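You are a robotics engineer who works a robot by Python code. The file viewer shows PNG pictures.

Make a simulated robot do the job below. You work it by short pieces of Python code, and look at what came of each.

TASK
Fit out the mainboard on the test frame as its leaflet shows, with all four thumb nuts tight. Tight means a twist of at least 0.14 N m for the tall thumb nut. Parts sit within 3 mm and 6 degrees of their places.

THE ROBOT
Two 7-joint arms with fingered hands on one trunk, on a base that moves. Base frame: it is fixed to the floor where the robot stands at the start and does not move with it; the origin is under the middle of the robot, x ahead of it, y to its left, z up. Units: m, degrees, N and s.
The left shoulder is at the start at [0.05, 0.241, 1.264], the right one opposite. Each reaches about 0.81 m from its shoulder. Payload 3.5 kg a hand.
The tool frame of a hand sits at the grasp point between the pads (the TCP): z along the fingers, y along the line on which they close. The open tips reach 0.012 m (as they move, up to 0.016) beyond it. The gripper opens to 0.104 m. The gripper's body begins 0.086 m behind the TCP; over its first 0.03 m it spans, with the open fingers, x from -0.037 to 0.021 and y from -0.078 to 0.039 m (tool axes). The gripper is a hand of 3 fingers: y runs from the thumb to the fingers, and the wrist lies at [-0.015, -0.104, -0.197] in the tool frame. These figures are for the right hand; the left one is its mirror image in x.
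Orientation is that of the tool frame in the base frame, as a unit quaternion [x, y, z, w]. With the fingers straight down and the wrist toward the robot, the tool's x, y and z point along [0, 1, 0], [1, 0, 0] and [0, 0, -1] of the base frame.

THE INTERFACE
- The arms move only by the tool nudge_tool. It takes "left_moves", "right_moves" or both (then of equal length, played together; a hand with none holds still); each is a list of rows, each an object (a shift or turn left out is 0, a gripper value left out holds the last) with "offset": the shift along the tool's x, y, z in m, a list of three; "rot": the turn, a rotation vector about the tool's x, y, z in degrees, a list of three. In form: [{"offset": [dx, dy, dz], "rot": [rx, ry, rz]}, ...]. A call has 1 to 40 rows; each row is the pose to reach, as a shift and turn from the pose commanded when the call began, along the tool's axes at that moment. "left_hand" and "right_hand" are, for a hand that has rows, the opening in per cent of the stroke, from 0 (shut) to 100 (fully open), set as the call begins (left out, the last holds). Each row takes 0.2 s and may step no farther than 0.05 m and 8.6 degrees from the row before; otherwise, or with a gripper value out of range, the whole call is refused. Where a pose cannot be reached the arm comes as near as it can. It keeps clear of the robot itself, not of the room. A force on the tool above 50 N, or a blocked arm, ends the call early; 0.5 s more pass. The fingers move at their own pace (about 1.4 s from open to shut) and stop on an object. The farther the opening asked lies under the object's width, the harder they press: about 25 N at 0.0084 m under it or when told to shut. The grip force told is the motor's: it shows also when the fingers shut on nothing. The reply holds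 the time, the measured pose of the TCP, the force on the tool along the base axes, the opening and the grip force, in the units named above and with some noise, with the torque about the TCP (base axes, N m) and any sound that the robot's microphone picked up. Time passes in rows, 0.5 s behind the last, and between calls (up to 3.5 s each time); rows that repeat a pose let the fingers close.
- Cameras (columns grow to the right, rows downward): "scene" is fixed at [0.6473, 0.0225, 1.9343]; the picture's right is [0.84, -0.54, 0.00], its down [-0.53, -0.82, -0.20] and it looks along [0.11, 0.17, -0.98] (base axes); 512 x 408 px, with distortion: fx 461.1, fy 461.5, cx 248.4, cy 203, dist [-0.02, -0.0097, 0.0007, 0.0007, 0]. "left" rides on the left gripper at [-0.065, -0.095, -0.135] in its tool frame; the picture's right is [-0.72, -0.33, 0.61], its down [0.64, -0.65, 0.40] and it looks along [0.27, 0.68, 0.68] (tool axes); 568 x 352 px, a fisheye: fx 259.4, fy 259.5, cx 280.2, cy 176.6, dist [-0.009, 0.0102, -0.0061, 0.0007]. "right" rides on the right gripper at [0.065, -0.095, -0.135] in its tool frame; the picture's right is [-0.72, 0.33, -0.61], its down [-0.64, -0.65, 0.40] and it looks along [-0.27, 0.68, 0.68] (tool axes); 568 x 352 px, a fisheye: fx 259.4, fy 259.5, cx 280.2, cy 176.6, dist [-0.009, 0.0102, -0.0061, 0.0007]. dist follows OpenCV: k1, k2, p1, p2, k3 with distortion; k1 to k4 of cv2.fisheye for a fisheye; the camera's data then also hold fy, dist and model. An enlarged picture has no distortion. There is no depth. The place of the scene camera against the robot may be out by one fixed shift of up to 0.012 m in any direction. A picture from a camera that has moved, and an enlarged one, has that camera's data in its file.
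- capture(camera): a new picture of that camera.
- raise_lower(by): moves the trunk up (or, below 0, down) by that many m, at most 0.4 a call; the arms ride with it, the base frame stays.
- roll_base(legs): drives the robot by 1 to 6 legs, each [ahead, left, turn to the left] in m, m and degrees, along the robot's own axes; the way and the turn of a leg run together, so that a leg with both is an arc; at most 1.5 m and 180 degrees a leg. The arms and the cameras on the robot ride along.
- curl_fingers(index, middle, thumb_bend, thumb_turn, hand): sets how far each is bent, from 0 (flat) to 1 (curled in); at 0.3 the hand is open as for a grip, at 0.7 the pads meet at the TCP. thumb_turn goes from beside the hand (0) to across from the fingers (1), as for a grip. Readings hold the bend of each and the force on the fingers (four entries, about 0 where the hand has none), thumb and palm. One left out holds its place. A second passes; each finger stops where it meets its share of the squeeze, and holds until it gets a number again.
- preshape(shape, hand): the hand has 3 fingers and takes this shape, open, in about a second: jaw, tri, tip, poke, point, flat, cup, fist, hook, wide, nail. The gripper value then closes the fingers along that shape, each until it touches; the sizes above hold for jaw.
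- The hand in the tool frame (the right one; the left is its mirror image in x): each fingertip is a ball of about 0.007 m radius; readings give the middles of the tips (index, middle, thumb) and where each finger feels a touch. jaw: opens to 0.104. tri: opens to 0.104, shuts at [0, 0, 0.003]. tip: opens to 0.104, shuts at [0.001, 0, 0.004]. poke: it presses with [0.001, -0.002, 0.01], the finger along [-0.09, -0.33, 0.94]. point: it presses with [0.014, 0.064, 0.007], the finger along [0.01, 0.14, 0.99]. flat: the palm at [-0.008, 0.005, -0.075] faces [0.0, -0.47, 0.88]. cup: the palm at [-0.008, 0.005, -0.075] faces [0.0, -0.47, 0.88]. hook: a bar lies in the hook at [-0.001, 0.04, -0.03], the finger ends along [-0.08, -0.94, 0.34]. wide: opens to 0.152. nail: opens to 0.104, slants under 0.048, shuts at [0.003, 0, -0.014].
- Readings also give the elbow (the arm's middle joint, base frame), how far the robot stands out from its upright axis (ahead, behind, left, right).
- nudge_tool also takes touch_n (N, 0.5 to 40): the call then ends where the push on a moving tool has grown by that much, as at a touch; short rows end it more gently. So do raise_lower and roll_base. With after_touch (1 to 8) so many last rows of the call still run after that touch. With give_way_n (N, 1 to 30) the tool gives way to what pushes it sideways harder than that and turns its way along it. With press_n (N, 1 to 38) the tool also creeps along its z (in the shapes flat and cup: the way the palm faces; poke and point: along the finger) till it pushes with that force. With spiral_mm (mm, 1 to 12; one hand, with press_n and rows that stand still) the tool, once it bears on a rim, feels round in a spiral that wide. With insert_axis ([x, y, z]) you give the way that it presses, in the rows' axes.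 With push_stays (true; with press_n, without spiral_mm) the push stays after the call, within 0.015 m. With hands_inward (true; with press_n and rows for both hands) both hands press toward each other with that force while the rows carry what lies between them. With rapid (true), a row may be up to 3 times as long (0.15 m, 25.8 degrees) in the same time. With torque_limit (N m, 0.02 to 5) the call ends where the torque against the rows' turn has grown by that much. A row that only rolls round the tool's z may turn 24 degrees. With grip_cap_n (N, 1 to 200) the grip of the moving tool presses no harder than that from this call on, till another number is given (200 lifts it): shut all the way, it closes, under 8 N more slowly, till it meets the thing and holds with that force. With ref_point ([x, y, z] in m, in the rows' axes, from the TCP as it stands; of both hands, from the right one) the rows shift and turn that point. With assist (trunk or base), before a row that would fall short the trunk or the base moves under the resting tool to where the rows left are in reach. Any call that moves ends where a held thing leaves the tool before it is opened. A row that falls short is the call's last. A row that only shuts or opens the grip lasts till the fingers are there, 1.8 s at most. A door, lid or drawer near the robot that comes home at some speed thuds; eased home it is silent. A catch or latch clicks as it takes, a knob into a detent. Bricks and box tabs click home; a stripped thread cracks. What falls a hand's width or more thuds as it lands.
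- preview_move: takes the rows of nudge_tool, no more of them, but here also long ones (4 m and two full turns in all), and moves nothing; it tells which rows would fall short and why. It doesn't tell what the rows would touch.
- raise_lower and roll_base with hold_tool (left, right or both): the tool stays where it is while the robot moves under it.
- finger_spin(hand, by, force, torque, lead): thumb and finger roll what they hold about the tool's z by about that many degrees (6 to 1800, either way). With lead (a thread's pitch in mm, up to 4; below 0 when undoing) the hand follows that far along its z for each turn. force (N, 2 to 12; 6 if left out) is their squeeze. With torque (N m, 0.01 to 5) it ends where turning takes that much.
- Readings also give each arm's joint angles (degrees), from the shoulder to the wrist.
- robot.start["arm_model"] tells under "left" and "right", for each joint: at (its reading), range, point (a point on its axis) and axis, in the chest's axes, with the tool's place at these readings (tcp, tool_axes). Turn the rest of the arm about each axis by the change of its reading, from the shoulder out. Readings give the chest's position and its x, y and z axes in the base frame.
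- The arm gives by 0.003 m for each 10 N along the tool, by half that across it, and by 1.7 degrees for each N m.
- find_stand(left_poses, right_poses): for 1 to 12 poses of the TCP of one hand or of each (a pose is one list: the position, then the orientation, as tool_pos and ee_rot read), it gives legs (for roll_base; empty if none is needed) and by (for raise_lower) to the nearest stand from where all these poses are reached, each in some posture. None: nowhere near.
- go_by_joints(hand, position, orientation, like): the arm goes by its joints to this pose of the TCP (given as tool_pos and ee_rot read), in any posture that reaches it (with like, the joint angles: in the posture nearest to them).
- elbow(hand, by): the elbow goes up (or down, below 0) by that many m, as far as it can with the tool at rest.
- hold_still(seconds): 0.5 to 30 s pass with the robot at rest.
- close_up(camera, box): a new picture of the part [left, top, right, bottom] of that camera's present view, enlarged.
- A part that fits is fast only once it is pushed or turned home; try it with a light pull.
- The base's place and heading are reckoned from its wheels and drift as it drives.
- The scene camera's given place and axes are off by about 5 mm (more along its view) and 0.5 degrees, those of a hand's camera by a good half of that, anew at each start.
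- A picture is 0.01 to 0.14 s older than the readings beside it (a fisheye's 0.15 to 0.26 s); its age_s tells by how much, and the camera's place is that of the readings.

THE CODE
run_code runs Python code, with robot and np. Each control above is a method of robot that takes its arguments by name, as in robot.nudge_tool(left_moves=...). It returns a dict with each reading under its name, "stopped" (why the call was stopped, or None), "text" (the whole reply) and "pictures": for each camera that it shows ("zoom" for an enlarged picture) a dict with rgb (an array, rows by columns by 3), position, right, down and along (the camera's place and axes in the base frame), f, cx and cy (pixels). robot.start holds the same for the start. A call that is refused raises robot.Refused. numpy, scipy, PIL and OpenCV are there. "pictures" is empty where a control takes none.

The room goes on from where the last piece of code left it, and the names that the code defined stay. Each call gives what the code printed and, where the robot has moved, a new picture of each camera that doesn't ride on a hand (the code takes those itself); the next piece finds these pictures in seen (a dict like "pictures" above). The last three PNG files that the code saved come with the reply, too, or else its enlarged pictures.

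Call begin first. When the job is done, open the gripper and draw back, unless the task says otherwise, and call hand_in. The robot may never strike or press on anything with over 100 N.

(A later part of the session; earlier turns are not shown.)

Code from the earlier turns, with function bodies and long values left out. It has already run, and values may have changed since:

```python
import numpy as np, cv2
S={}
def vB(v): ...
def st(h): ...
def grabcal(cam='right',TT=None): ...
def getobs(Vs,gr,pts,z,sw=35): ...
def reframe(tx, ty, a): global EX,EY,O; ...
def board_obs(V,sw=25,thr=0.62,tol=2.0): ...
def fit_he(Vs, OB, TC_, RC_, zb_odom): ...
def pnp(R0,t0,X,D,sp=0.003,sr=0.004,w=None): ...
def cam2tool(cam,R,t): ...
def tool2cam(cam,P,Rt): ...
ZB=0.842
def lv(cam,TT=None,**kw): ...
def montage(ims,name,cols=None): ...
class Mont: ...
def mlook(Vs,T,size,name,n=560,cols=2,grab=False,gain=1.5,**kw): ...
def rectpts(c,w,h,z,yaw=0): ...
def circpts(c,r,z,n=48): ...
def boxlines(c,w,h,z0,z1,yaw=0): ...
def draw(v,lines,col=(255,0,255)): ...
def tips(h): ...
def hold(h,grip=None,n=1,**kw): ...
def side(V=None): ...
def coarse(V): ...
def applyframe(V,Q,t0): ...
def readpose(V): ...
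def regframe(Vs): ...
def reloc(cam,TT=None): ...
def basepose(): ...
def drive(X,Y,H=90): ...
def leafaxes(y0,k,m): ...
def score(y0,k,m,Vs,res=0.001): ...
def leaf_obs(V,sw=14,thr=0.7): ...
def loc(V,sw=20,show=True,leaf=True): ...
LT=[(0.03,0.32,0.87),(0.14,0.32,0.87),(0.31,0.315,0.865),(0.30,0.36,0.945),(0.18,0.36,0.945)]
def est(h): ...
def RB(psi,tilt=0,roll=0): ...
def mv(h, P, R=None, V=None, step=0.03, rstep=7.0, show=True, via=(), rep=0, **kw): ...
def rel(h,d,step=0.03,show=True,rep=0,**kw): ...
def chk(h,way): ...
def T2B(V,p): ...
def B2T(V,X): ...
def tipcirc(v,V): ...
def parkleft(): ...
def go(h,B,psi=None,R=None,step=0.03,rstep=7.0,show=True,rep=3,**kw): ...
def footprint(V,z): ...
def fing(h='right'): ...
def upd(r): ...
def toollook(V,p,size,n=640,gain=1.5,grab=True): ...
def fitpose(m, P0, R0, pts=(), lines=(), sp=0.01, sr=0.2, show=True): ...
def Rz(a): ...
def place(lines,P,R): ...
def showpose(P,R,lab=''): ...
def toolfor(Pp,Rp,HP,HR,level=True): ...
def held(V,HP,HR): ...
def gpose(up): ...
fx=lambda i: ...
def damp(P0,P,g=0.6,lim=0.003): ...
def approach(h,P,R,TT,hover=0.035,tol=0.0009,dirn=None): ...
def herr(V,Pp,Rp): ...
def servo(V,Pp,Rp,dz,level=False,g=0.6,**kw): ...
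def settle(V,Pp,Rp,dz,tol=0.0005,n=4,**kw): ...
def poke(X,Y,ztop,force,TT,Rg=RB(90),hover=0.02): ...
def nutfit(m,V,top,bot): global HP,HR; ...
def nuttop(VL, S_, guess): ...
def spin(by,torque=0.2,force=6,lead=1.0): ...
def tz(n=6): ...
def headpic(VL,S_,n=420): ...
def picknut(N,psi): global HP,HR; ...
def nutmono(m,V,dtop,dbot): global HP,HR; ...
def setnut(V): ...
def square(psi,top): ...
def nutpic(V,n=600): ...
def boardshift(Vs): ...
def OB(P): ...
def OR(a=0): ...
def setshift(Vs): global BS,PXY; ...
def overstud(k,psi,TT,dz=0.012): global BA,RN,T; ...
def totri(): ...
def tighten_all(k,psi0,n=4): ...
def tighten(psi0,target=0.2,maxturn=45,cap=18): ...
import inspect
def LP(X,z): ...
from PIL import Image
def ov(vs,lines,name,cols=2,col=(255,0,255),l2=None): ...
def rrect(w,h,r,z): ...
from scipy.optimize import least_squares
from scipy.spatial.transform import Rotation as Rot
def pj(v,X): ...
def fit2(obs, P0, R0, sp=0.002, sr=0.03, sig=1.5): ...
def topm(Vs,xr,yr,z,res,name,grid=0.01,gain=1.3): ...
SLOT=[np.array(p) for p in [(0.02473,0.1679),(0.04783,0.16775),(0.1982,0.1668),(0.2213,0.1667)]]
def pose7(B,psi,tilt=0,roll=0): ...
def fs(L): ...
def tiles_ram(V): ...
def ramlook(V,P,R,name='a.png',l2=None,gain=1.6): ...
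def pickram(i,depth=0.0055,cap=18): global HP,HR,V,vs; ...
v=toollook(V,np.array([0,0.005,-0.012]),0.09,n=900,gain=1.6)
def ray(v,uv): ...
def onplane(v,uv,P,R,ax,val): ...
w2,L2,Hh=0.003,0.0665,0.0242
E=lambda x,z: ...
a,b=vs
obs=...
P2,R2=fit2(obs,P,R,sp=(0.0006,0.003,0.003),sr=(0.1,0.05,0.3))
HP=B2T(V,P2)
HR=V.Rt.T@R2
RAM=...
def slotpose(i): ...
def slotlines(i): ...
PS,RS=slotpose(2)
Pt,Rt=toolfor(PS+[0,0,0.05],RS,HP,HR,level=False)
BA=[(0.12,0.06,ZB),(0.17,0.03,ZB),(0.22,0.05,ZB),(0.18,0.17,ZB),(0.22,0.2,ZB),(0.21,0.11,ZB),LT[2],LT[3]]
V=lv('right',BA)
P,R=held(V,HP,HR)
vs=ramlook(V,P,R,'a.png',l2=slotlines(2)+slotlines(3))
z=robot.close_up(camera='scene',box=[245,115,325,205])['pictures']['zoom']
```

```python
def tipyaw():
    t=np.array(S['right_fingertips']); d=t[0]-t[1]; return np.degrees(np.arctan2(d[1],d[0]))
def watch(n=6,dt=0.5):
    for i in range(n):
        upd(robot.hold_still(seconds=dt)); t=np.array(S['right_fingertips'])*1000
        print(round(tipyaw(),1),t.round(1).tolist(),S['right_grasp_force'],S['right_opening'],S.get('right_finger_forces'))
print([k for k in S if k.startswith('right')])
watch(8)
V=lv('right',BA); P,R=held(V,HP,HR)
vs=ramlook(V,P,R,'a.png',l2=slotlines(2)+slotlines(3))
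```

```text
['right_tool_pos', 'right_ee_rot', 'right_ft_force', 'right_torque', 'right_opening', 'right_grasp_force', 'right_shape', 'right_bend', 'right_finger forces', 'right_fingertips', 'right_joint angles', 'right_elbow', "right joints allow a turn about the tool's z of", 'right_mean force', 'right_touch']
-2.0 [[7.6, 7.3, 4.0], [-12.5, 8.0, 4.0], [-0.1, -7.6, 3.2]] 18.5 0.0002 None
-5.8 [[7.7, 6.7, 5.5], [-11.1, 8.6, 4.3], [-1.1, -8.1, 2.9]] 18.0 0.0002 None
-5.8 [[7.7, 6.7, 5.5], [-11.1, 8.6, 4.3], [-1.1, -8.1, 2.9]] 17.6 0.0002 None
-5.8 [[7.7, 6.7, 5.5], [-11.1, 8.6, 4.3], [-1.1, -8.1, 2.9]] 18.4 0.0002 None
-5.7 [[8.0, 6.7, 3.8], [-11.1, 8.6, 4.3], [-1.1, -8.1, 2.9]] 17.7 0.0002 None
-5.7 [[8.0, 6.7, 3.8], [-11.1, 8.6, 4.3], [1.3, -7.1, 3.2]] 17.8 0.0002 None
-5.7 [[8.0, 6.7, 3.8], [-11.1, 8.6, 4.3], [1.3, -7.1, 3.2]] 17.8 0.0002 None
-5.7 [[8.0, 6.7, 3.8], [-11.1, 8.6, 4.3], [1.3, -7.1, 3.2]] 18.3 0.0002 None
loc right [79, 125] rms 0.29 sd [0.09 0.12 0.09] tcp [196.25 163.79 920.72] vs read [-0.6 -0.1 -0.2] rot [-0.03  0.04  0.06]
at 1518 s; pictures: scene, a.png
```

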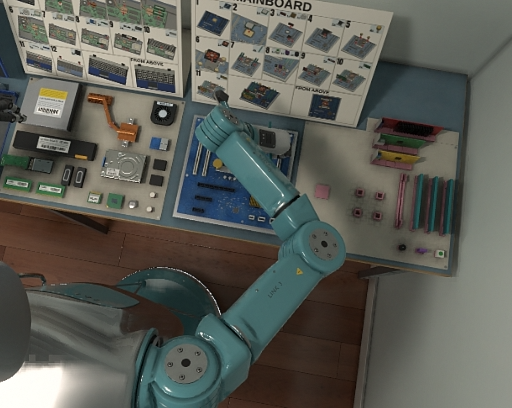

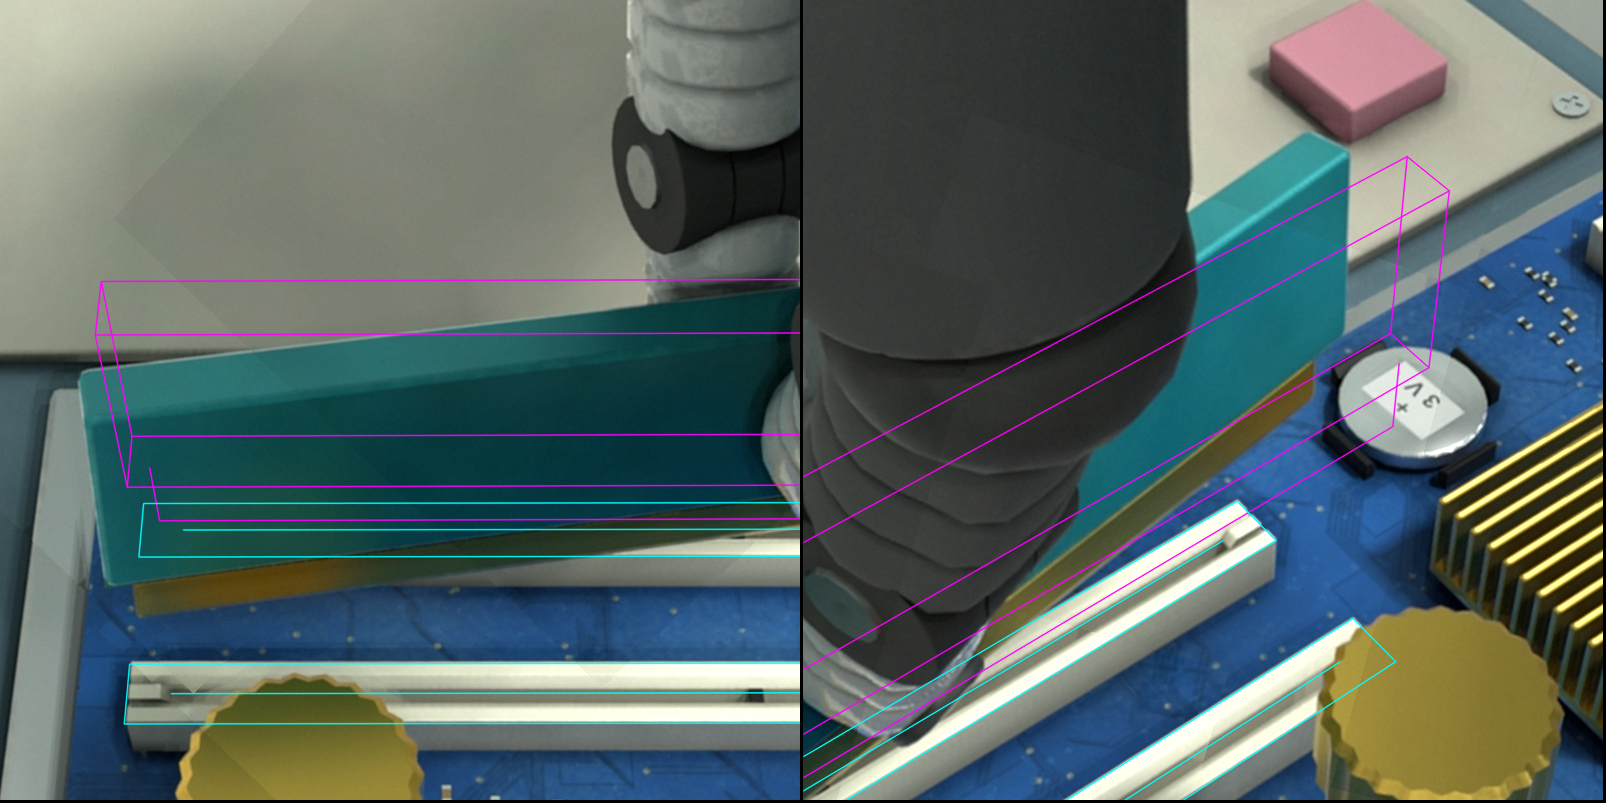

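```python
import cv2
def teal(rgb):
    f=rgb.astype(np.float32)+1
    return np.minimum(f[...,1],f[...,2]*1.15)/f[...,0]
def quickend():
    z=robot.close_up(camera='right',box=[150,110,400,350])
    return z
r=robot.capture(camera='right'); Image.fromarray(r['pictures']['right']['rgb']).resize((1136,704),Image.BICUBIC).save('a.png')
ims=[]
for i in range(8):
    upd(robot.hold_still(seconds=0.5))
    r=robot.capture(camera='right'); ims.append(r['pictures']['right']['rgb'].copy())
    mk=teal(ims[-1])>2.0; ys,xs=np.nonzero(mk[:, :]); 
    print(i,round(tipyaw(),1),mk.sum(),xs.mean().round(2),ys.mean().round(2), np.polyfit(xs,ys,1)[0].round(4))
Image.fromarray(np.concatenate([np.concatenate(ims[:2],1),np.concatenate(ims[-2:],1)],0)).save('b.png')
```

```text
0 -5.7 6345 260.8 222.18 0.0558
1 1.1 6067 261.96 220.91 0.0803
2 12.1 7201 262.7 222.13 0.1183
3 5.9 6550 266.17 220.1 0.1158
4 6.3 6930 259.87 220.64 0.1062
5 6.3 6978 259.47 221.71 0.1092
6 2.1 6763 258.69 220.52 0.0834
7 2.1 6985 257.21 222.29 0.0914
at 1522 s; pictures: scene, a.png, b.png
```

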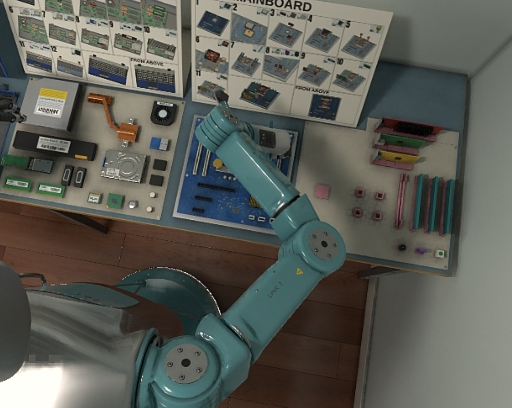

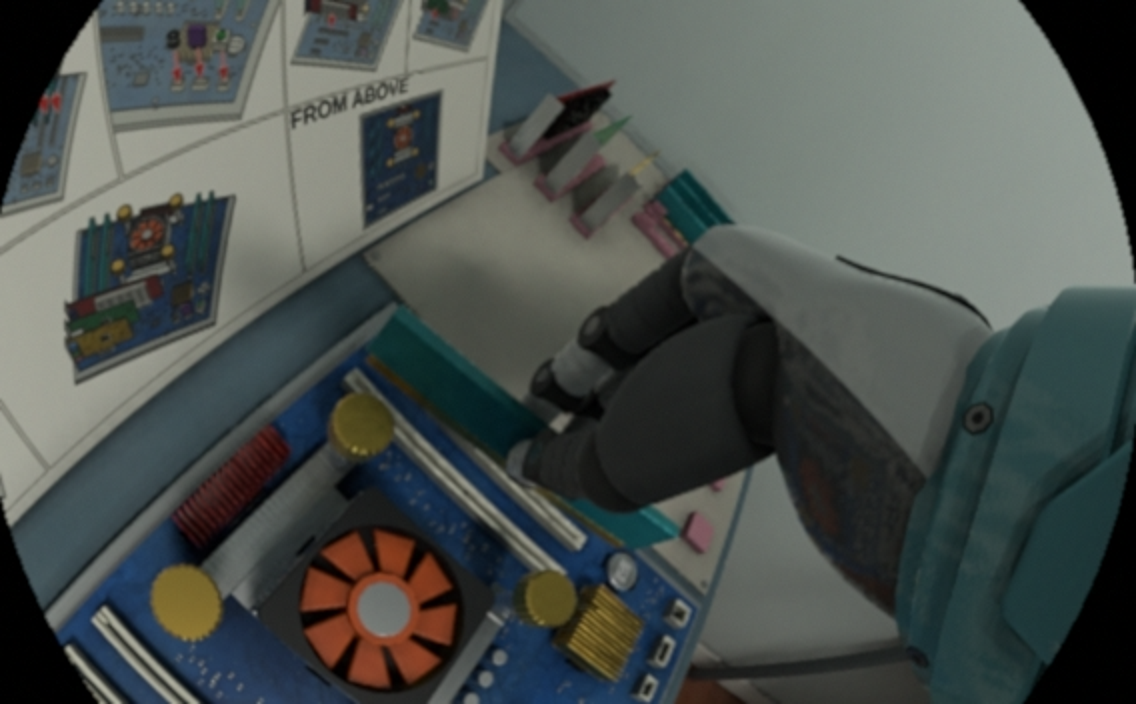

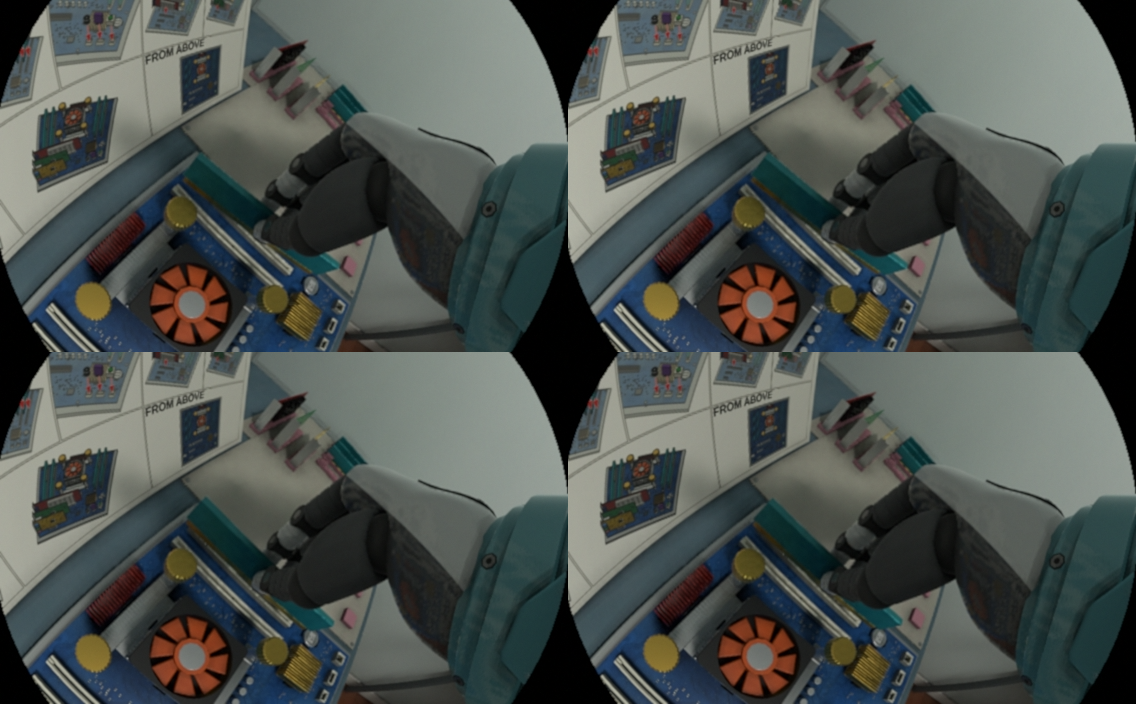

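```python
print(S['right_bend'])
go('right',(0.30,0.16,0.925),psi=0,show=False)
go('right',(0.30,0.16,0.866),psi=0,step=0.015)
r=rel('right',(0,0,-0.02),step=0.0015,touch_n=1.5); fing()
V=lv('right',BA); P,R=held(V,HP,HR)
vs=ramlook(V,P,R,'a.png')
print(S['right_bend']); print(r['text'])
```

```text
[0.7, 0.7, 0.7, 1.0]
right B [299.  157.9 868.1] psi -0.1 z [ 0.004  0.    -1.   ] F [-0.1 -0.5 -0.1] T [ 0.01 -0.01  0.01] open 0.0002 grip 18.4 q [54, 43, -64, 81, 31, -103, 122] elb [ 321. -101. 1118.] stop None
right B [297.8 157.4 849.9] psi -0.1 z [ 0.004 -0.002 -1.   ] F [-0.5  0.5  1.7] T [-0.06 -0.01  0.01] open 0.0002 grip 18.4 q [54, 42, -66, 78, 31, -100, 124] elb [ 322.  -97. 1115.] stop stopped in row 14 (right hand): the force on the tool changed by as much as was asked; the commanded pose now lies on the row's line, as far along as the tool got
jaw open 0.0002 grip 18.4 ff [11.2, 8.5, 0.0, 0.0, 19.5, 0.0] tips [[7.0, 6.1, 3.6], [-11.3, 5.9, 3.7], [0.5, -8.3, 2.2]] touch [[0.0071, 0.002, 0.0036], [-0.0119, 0.0032, 0.0039], [-0.0004, -0.0038, 0.0022]]
loc right [45, 90] rms 0.49 sd [0.06 0.08 0.05] tcp [297.42 156.67 849.57] vs read [-0.5  0.  -1.1] rot [ 0.08  0.03 -0.01]
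[0.7, 0.7, 0.7, 1.0]
time: 1528.8
left_tool_pos: [0.3908, 0.5563, 1.0408]
left_ee_rot: [0.514, 0.858, 0.002, 0.001]
left_ft_force: [0.4, 0.1, -0.6]
left_torque: [0.01, -0.02, 0.01]
left_opening: 0.1036
left_grasp_force: 0.0
left_shape: jaw
left_bend: [0.3, 0.3, 0.3, 0.97]
left_finger forces: [0.0, 0.1, 0.0, 0.1, 0.1, 0.0]
left_fingertips: [[-0.0053, 0.0573, 0.0042], [0.0102, 0.0594, 0.0037], [0.0002, -0.059, 0.0022]]
left_joint angles: [73.3, 73.2, -72.8, 138.1, 56.1, -66.0, 48.8]
left_elbow: [0.0155, 0.5648, 1.2317]
right_tool_pos: [0.9298, 0.2055, 0.8499]
right_ee_rot: [0.914, 0.406, 0.0, 0.002]
right_ft_force: [-0.1, 0.7, 1.7]
right_torque: [-0.05, 0.03, 0.01]
right_opening: 0.0002
right_grasp_force: 18.4
right_shape: jaw
right_bend: [0.7, 0.7, 0.7, 1.0]
right_finger forces: [11.2, 8.5, 0.0, 0.0, 19.5, 0.0]
right_fingertips: [[0.007, 0.0061, 0.0036], [-0.0113, 0.0059, 0.0037], [0.0005, -0.0083, 0.0022]]
right_touch: [[0.0071, 0.002, 0.0036], [-0.0119, 0.0032, 0.0039], [-0.0004, -0.0038, 0.0022]]
right_joint angles: [53.6, 41.8, -65.7, 78.2, 31.1, -100.1, 123.5]
right_elbow: [0.777, 0.0003, 1.1147]
right joints allow a turn about the tool's z of: [60.0, -100.0]
trunk travel left (down, up): [-0.36, 0.394]
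robot x, y, heading: [0.3009, 0.1029, 48.6]
stands out: [0.58, 0.24, 0.586, 0.496]
chest position: [0.3194, 0.1236, 1.2654]
chest axes: [[0.6601, 0.7464, -0.0846], [-0.7491, 0.6625, -0.0001], [0.056, 0.0634, 0.9964]]
stopped in row 14 (right hand): the force on the tool changed by as much as was asked; the commanded pose now lies on the row's line, as far along as the tool got
at 1529 s; pictures: scene, a.png
```

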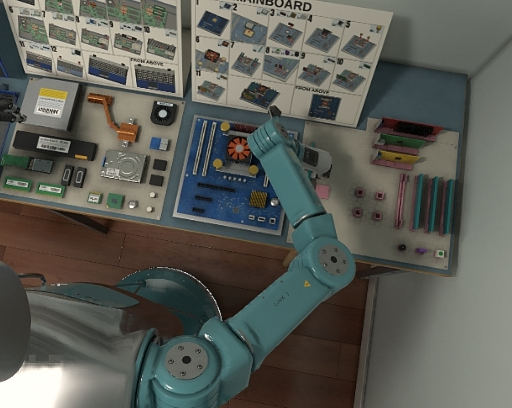

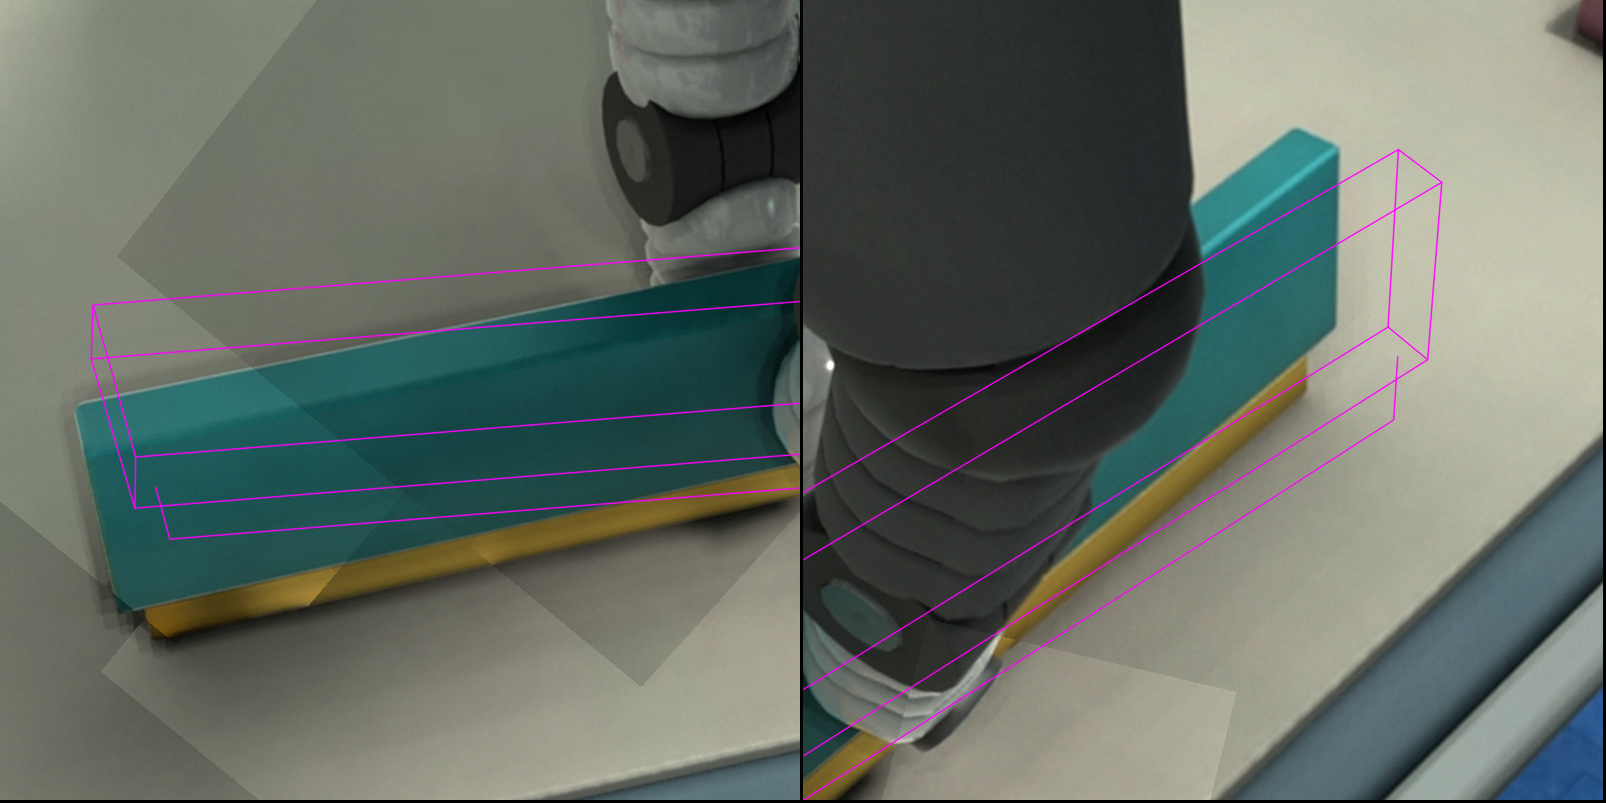

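```python
r=robot.curl_fingers(index=0.72,middle=0.72,thumb_bend=0.72,hand='right'); upd(r); print(S['right_bend']); fing(); st('right')
def series(n=8,dt=0.5):
    for i in range(n):
        upd(robot.hold_still(seconds=dt))
        im=robot.capture(camera='right')['pictures']['right']['rgb']
        t=teal(cv2.GaussianBlur(im,(0,0),1)); w=np.clip((t-1.6)/0.4,0,1)
        out=[]
        for (x0,x1,y0,y1) in [(170,235,140,215),(305,360,245,295)]:
            ww=w[y0:y1,x0:x1]; yy,xx=np.mgrid[y0:y1,x0:x1]; out+=[(ww*xx).sum()/ww.sum(),(ww*yy).sum()/ww.sum()]
        print(round(tipyaw(),1),np.round(out,2),S['right_finger forces'],vB(S['right_ft_force']).round(1))
series(4)
```

```text
[0.7, 0.73, 0.7, 1.0]
fingers open 0.0073 grip 5.5 ff [1.2, 4.6, 0.0, 0.0, 5.9, 0.0] tips [[5.9, 6.4, 4.1], [-11.4, 1.3, -0.8], [-3.3, -12.9, 4.2]] touch [[0.007, 0.0013, 0.005], [-0.0101, -0.0032, 0.0025], [-0.0045, -0.0081, 0.0026]]
right B [297.7 157.4 849.6] psi -0.1 z [ 0.004  0.    -1.   ] F [-0.6 -0.8  0. ] T [ 0.03 -0.02 -0.05] open 0.0073 grip 5.5 q [54, 42, -66, 78, 31, -100, 124] elb [ 322.  -97. 1115.] stop None
16.4 [220.63 171.69 316.27 279.13] [1.0, 4.7, 0.1, 0.0, 5.8, 0.1] [ 0.3  0.3 -0.3]
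16.4 [220.52 171.57 316.35 279.04] [1.1, 4.8, 0.0, 0.1, 6.0, 0.0] [-0.3  0.3  0.4]
16.4 [220.62 171.62 316.29 279.22] [1.2, 4.7, 0.0, 0.0, 6.0, 0.0] [-0.5 -0.3  0. ]
16.4 [220.6  171.6  316.36 279.26] [1.2, 4.7, 0.0, 0.1, 5.9, 0.0] [-0.2 -0.6  0. ]
at 1532 s; pictures: scene
```

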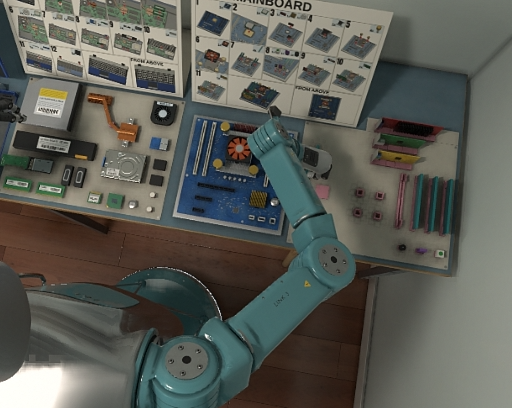

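```python
V=lv('right',BA); P,R=held(V,HP,HR)
v=toollook(V,np.array([0,0.0,0.005]),0.19,n=1100,gain=1.6); mf=Mont([v],'a.png',cols=1)
print(r['text'][-600:])
```

```text
loc right [46, 90] rms 0.49 sd [0.06 0.08 0.05] tcp [297.38 156.73 849.38] vs read [-0.5 -0.1 -1. ] rot [ 0.08  0.05 -0.03]
ger forces: [1.2, 4.6, 0.0, 0.0, 5.9, 0.0]
right_fingertips: [[0.0059, 0.0064, 0.0041], [-0.0114, 0.0013, -0.0008], [-0.0033, -0.0129, 0.0042]]
right_touch: [[0.007, 0.0013, 0.005], [-0.0101, -0.0032, 0.0025], [-0.0045, -0.0081, 0.0026]]
right_joint angles: [53.6, 41.8, -65.7, 78.3, 31.0, -100.0, 123.6]
right_elbow: [0.777, 0.0003, 1.1147]
trunk travel left (down, up): [-0.36, 0.394]
robot x, y, heading: [0.3009, 0.1029, 48.6]
stands out: [0.58, 0.24, 0.586, 0.496]
chest position: [0.3195, 0.1236, 1.2655]
chest axes: [[0.6601, 0.7464, -0.0847], [-0.7491, 0.6625, 0.0], [0.0561, 0.0634, 0.9964]]
at 1532 s; pictures: a.png
```

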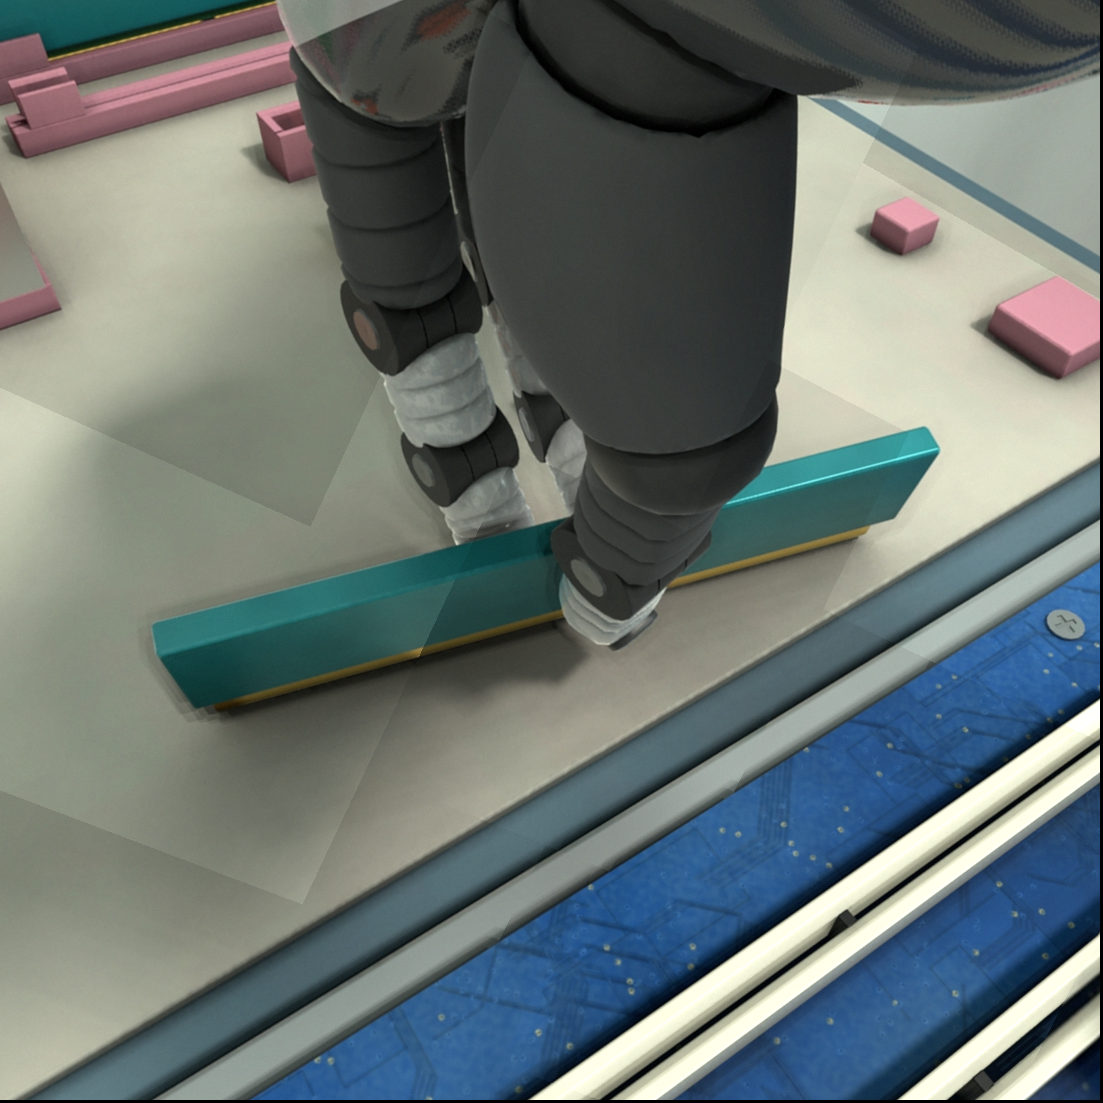

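```python
hold('right',0,n=4,grip_cap_n=200); fing(); st('right'); print(S['right_bend'])
series(4)
rel('right',(0,0,0.004),step=0.002,rep=1)
series(10)
V=lv('right',BA)
v=toollook(V,np.array([0,0.0,0.005]),0.19,n=1100,gain=1.6); mf=Mont([v],'a.png',cols=1); fing()
```

```text
jaw open 0.0001 grip 25.0 ff [15.6, 9.5, 0.0, 0.0, 25.2, 0.0] tips [[7.4, 6.7, 3.7], [-13.6, 5.7, 2.0], [0.1, -9.1, 3.3]] touch [[0.0068, 0.0026, 0.0044], [-0.0132, -0.0002, 0.0018], [-0.0015, -0.0054, 0.0029]]
right B [297.9 157.4 849.6] psi -0.1 z [ 0.004  0.    -1.   ] F [ 0.2 -0.8 -0.6] T [0.04 0.01 0.05] open 0.0001 grip 25.0 q [54, 42, -66, 78, 31, -100, 124] elb [ 322.  -97. 1115.] stop None
[0.7, 0.71, 0.7, 1.0]
8.2 [215.48 175.93 318.   268.97] [14.1, 9.5, 0.0, 0.0, 23.6, 0.1] [ 0.3 -0.  -0.6]
10.6 [217.45 173.86 316.96 271.79] [13.8, 9.8, 0.1, 0.1, 23.6, 0.1] [0.5 0.8 0.5]
3.0 [216.66 174.87 317.24 270.97] [13.3, 11.2, 0.0, 0.0, 24.5, 0.1] [-0.6 -0.1  0. ]
-0.9 [213.51 180.   321.41 266.59] [12.1, 13.2, 0.0, 0.1, 25.4, 0.1] [ 0.1  0.1 -0.1]
right B [296.5 158.6 854.4] psi -0.1 z [ 0.004  0.    -1.   ] F [-0.3  0.5 -0.1] T [-0.02 -0.05  0.  ] open 0.0013 grip 25.7 q [54, 42, -65, 79, 31, -101, 123] elb [ 320.  -97. 1115.] stop None
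-6.0 [214.32 185.69 326.13 267.82] [12.0, 12.9, 0.1, 0.0, 24.8, 0.0] [ 0.5  0.3 -0.7]
-6.0 [214.42 185.65 326.   267.8 ] [12.0, 12.8, 0.1, 0.1, 24.8, 0.0] [-0.4  1.  -0.3]
-6.0 [214.45 185.63 326.   267.86] [12.0, 12.8, 0.0, 0.0, 24.8, 0.0] [-0.3  0.4 -0.2]
-6.0 [214.25 185.37 326.12 267.81] [11.9, 12.8, 0.0, 0.0, 24.8, 0.0] [0.4 0.3 0.5]
-2.1 [214.22 185.42 326.39 267.9 ] [12.6, 12.4, 0.0, 0.0, 24.2, 0.1] [ 0.1 -0.4 -0.6]
-2.1 [213.49 185.18 327.28 267.31] [12.4, 12.4, 0.1, 0.1, 24.1, 0.1] [0.2 1.  0.5]
-2.1 [213.6  185.37 327.   267.29] [12.4, 12.4, 0.1, 0.0, 24.1, 0.0] [-0.9 -0.4  0.7]
-1.6 [213.35 185.64 327.38 266.78] [12.7, 12.4, 0.0, 0.1, 24.0, 0.1] [0.5 0.  0.2]
-1.6 [213.29 185.73 327.34 266.73] [12.5, 12.4, 0.0, 0.0, 23.8, 0.0] [-0.5 -0.2  0. ]
-1.6 [213.25 185.59 327.63 266.68] [12.6, 12.3, 0.0, 0.0, 23.9, 0.0] [0.4 0.3 1.1]
loc right [45, 96] rms 0.48 sd [0.06 0.08 0.04] tcp [298.11 156.94 853.81] vs read [ 0.7 -0.5 -0.7] rot [ 0.2  -0.07 -0.01]
jaw open 0.0014 grip 25.2 ff [12.6, 12.3, 0.0, 0.0, 23.9, 0.0] tips [[2.4, 3.6, 2.6], [-11.5, 4.0, 1.3], [-4.2, -11.4, 3.0]] touch [[0.0026, -0.0001, 0.0033], [-0.0105, 0.0007, 0.002], [-0.0038, -0.0061, 0.003]]
at 1541 s; pictures: scene, a.png
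```

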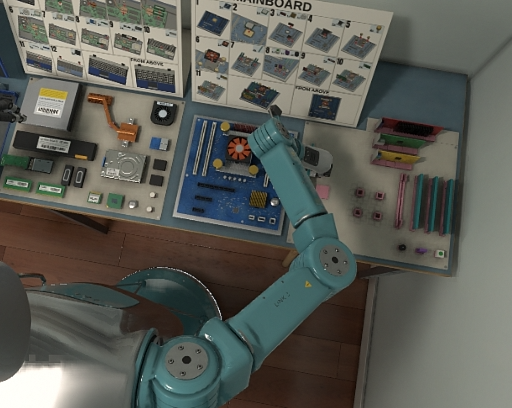

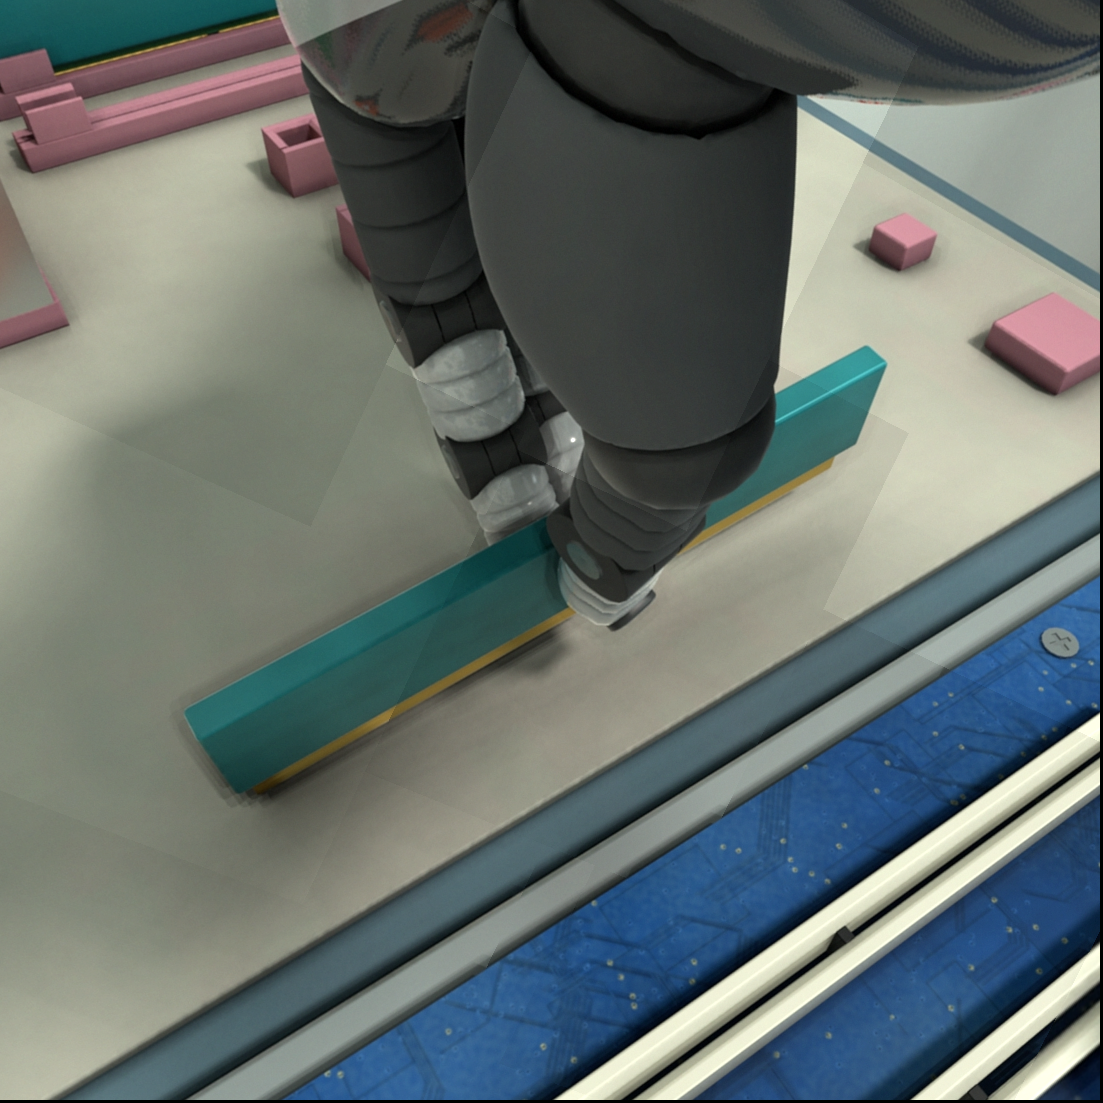

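```python
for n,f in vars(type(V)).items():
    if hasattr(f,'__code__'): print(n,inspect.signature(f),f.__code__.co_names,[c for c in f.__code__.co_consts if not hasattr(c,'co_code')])
print({k:(type(x).__name__,getattr(x,'shape',len(x) if hasattr(x,'__len__') else x)) for k,x in vars(V).items()})
for k,x in vars(V).items():
    if isinstance(x,list) and x and isinstance(x[0],dict): print(k,{a:getattr(b,'shape',b) for a,b in x[0].items()})
f=grabcal; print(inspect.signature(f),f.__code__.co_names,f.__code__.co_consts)
f=est; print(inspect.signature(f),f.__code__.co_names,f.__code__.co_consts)
f=loc; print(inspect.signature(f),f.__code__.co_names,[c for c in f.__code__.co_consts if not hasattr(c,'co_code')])
```

```text
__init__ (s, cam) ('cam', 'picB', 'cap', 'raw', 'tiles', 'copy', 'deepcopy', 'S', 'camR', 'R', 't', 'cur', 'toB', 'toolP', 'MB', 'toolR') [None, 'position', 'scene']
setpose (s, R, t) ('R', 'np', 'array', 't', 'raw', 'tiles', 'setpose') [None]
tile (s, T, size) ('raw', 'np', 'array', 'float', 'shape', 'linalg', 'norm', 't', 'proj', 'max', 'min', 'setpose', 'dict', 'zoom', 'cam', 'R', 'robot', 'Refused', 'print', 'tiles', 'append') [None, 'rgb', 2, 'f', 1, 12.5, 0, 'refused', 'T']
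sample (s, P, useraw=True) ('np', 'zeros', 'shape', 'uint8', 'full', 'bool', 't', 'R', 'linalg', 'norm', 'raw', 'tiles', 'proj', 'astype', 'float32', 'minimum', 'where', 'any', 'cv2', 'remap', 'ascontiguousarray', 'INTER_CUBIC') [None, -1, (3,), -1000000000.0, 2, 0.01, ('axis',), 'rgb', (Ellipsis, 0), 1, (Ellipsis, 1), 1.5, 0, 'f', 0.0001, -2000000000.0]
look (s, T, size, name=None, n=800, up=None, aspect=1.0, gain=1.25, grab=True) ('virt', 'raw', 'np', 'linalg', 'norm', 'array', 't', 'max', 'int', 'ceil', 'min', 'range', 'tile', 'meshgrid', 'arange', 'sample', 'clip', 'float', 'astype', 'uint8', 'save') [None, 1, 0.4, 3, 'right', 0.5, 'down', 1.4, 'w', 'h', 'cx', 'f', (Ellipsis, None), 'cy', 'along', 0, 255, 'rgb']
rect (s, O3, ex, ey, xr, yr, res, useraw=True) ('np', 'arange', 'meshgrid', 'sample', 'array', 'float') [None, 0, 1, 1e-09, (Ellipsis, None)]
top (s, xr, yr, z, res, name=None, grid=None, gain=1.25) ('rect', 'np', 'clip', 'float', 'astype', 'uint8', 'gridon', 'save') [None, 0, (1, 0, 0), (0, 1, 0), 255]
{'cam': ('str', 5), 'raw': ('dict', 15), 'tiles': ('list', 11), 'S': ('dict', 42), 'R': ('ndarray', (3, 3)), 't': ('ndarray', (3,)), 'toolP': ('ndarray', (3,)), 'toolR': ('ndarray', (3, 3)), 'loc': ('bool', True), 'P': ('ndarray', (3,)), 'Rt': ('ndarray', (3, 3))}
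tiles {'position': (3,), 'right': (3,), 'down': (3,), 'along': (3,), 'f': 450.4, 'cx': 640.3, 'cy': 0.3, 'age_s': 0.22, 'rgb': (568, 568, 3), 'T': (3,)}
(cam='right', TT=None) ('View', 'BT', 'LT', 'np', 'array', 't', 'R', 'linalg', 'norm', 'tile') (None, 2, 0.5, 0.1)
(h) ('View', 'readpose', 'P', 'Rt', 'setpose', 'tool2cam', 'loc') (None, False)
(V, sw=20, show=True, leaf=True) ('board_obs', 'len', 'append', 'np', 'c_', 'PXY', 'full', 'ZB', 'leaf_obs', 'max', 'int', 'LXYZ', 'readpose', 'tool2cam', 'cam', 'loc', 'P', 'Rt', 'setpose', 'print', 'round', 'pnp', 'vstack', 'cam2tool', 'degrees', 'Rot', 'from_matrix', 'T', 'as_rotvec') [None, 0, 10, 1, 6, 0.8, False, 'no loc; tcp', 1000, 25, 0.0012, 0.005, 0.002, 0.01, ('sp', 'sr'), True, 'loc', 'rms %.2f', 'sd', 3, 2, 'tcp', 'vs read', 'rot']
at 1541 s; pictures: none, as the robot has not moved
```

```python
from scipy.ndimage import map_coordinates, gaussian_filter1d
def tealscore(rgb):
    f=cv2.GaussianBlur(rgb.astype(np.float32),(0,0),0.7)+2
    R_,G_,B_=f[...,0],f[...,1],f[...,2]
    a=np.clip(((G_-R_)/(G_+R_)-0.16)/0.08,0,1); b=np.clip((G_/B_-0.80)/0.08,0,1)*np.clip((1.25-G_/B_)/0.08,0,1)
    return a*b
def goldscore(rgb):
    f=cv2.GaussianBlur(rgb.astype(np.float32),(0,0),0.7)+2
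    R_,G_,B_=f[...,0],f[...,1],f[...,2]
    return np.clip(((np.minimum(R_*1.3,G_)-B_)/(G_+B_)-0.17)/0.1,0,1)
def edgefit(vs,segs,P0,R0,scores,ranges=(40,20,8,4,3),sp=0.003,sr=0.3,show=True,Pp=None,Rp=None):
    """segs: (A,B,inside_point,score_index,n). returns pose, used points"""
    P,R=P0.copy(),R0.copy(); Pp=P0 if Pp is None else Pp; Rp=R0 if Rp is None else Rp
    sp=np.broadcast_to(sp,3); sr=np.broadcast_to(sr,3)
    SC=[[s(v['rgb']) for s in scores] for v in vs]
    FI=[cv2.GaussianBlur(v['rgb'].astype(np.float32),(0,0),0.6) for v in vs]
    for it,rg in enumerate(ranges):
        obs=[]
        for vi,v in enumerate(vs):
            H_,W_=v['rgb'].shape[:2]
            for si,(A,B,I,k,n) in enumerate(segs):
                A,B,I=map(np.array,(A,B,I)); t=(np.arange(n)+0.5)/n; X=A+t[:,None]*(B-A)
                q=pj(v,X@R.T+P); q2=pj(v,(X+(B-A)*1e-3)@R.T+P); d=q2-q; d/=np.linalg.norm(d,axis=1)[:,None]; nn=np.c_[-d[:,1],d[:,0]]
                qi=pj(v,(X+I*1e-3)@R.T+P); nn*=-np.sign(((qi-q)*nn).sum(1))[:,None]   # outward
                s=np.arange(-rg-4,rg+4.01,0.5)
                for j in range(n):
                    if not(3<q[j,0]<W_-4 and 3<q[j,1]<H_-4): continue
                    c=q[j]+s[:,None]*nn[j]; pr=map_coordinates(SC[vi][k],[c[:,1],c[:,0]],order=1,mode='nearest')
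                    cs=np.r_[0,np.cumsum(pr)]; ii=np.arange(8,len(s)-8); sc=((cs[ii]-cs[ii-6])-(cs[ii+7]-cs[ii+1]))/6
                    sc2=sc-0.2*np.abs(s[ii])/rg; b=np.argmax(sc2)
                    if sc[b]<0.55: continue
                    i0=ii[b]
                    col=np.stack([map_coordinates(FI[vi][...,ch],[c[:,1],c[:,0]],order=1,mode='nearest') for ch in range(3)],1)
                    dv=col[i0+4:i0+8].mean(0)-col[i0-7:i0-3].mean(0); g=np.clip(np.gradient(col@dv),0,None)[i0-4:i0+5]**2
                    if g.sum()<=0: continue
                    s0=(g*s[i0-4:i0+5]).sum()/g.sum()
                    obs.append((vi,X[j],q[j]+s0*nn[j],nn[j],si))
        if len(obs)<10: print('few edges',len(obs)); return P,R,obs
        vi=np.array([o[0] for o in obs]); X=np.array([o[1] for o in obs]); U=np.array([o[2] for o in obs]); N=np.array([o[3] for o in obs])
        def res(x):
            Rx=R@Rot.from_rotvec(x[3:]).as_matrix(); Px=P+R@x[:3]; r=np.zeros(len(obs))
            for a,v in enumerate(vs):
                k=vi==a
                if k.any(): r[k]=((pj(v,X[k]@Rx.T+Px)-U[k])*N[k]).sum(1)
            return r,Px,Rx
        w=np.ones(len(obs)); x=np.zeros(6); c0=max(0.6,rg/6)
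        for _ in range(4):
            def f(x):
                r,Px,Rx=res(x); return np.r_[r*w/max(1.0,rg/6),Rp.T@(Px-Pp)/sp,Rot.from_matrix(Rp.T@Rx).as_rotvec()/sr]
            sol=least_squares(f,x,x_scale=[.001]*3+[.01]*3); x=sol.x; r=res(x)[0]; w=1/np.sqrt(1+(r/c0)**2)
        r,P,R=res(x)
    if show:
        si=np.array([o[4] for o in obs]); sd=np.sqrt(np.diag(np.linalg.inv(sol.jac.T@sol.jac)))
        print('edges',[(int((si==k).sum()),round(float(np.median(r[si==k])),1)) if (si==k).any() else 0 for k in range(len(segs))],'mad %.2f'%np.median(np.abs(r)),'sd',(sd[:3]*1000).round(2),np.degrees(sd[3:]).round(2))
    return P,R,obs
RD=dict(w=0.0029,L=0.0664,H=0.0242,Ht=0.034,Lt=0.0645)
def ramsegs(w,L,H,Ht,Lt):
    return [((w,0.015,0),(w,L-0.002,0),(-1,0,-1),0,25),((w,-0.035,0),(w,-L+0.002,0),(-1,0,-1),0,14),
      ((-w,0.012,-H),(-w,L-0.002,-H),(0,0,1),0,25),((-w,-0.015,-H),(-w,-L+0.002,-H),(0,0,1),0,20),
      ((-0.0007,0.01,-Ht),(-0.0007,Lt-0.002,-Ht),(0,0,1),1,20),((-0.0007,-0.015,-Ht),(-0.0007,-Lt+0.002,-Ht),(0,0,1),1,16),
      ((-w+0.001,L,0),(w-0.001,L,0),(0,-1,0),0,3),((-w,L,-0.002),(-w,L,-H+0.002),(0,-1,0),0,10),
      ((-w+0.001,-L,0),(w-0.001,-L,0),(0,1,0),0,3),((-w,-L,-0.002),(-w,-L,-H+0.002),(0,1,0),0,10)]
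def ramfit(V,name=None,wide=True,l2=None,sp=0.003):
    global HP,HR
    P,R=held(V,HP,HR)
    V.tile(P+R@np.array([0,0.012,-0.015]),0.15); t=V.tiles[-1]
    P,R,obs=edgefit([t],ramsegs(**RD),P,R,[tealscore,goldscore],ranges=(40,25,12,6,4,3) if wide else (12,6,4,3),sp=sp)
    HP=B2T(V,P); HR=V.Rt.T@R
    print('stick in tool',(HP*1000).round(1),'rot',np.degrees(Rot.from_matrix(RB(0)@HR).as_rotvec()).round(1),'world',np.degrees(Rot.from_matrix(R).as_rotvec()).round(1),(P*1000).round(1))
    if name:
        w=dict(t); k=2.5; w['rgb']=np.clip(cv2.resize(t['rgb'],None,fx=k,fy=k,interpolation=cv2.INTER_CUBIC)*1.6,0,255).astype(np.uint8)
        w.update(f=t['f']*k,cx=(t['cx']+0.5)*k-0.5,cy=(t['cy']+0.5)*k-0.5,w=w['rgb'].shape[1],h=w['rgb'].shape[0])
        for o in obs: cv2.circle(w['rgb'],tuple(int(round(a)) for a in (o[2]+0.5)*k-0.5),2,(255,255,0),-1)
        ov([w],place(RAM,P,R),name,l2=l2)
    return P,R
V=lv('right',BA)
HP=np.array([-0.001,-0.005,-0.006]); HR=RB(0).T@Rot.from_rotvec(np.radians([0,-12,0])).as_matrix()
P,R=ramfit(V,'a.png')
```

```text
loc right [43, 96] rms 0.47 sd [0.06 0.08 0.04] tcp [298.12 156.94 853.81] vs read [ 0.7 -0.5 -0.7] rot [ 0.19 -0.08 -0.01]
edges [(25, 0.1), (10, 0.0), (25, 0.3), (14, 0.2), (20, -0.1), (10, -0.6), (3, 0.3), (10, -0.2), (3, -0.2), (10, 0.1)] mad 0.21 sd [0.3  0.19 0.55] [0.57 0.22 0.26]
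stick in tool [-1.4 -4.  -5.3] rot [-4.8 -8.6 -0.4] world [-4.7 -8.9 -0.5] [294.1 155.5 859.1]
at 1541 s; pictures: a.png
```

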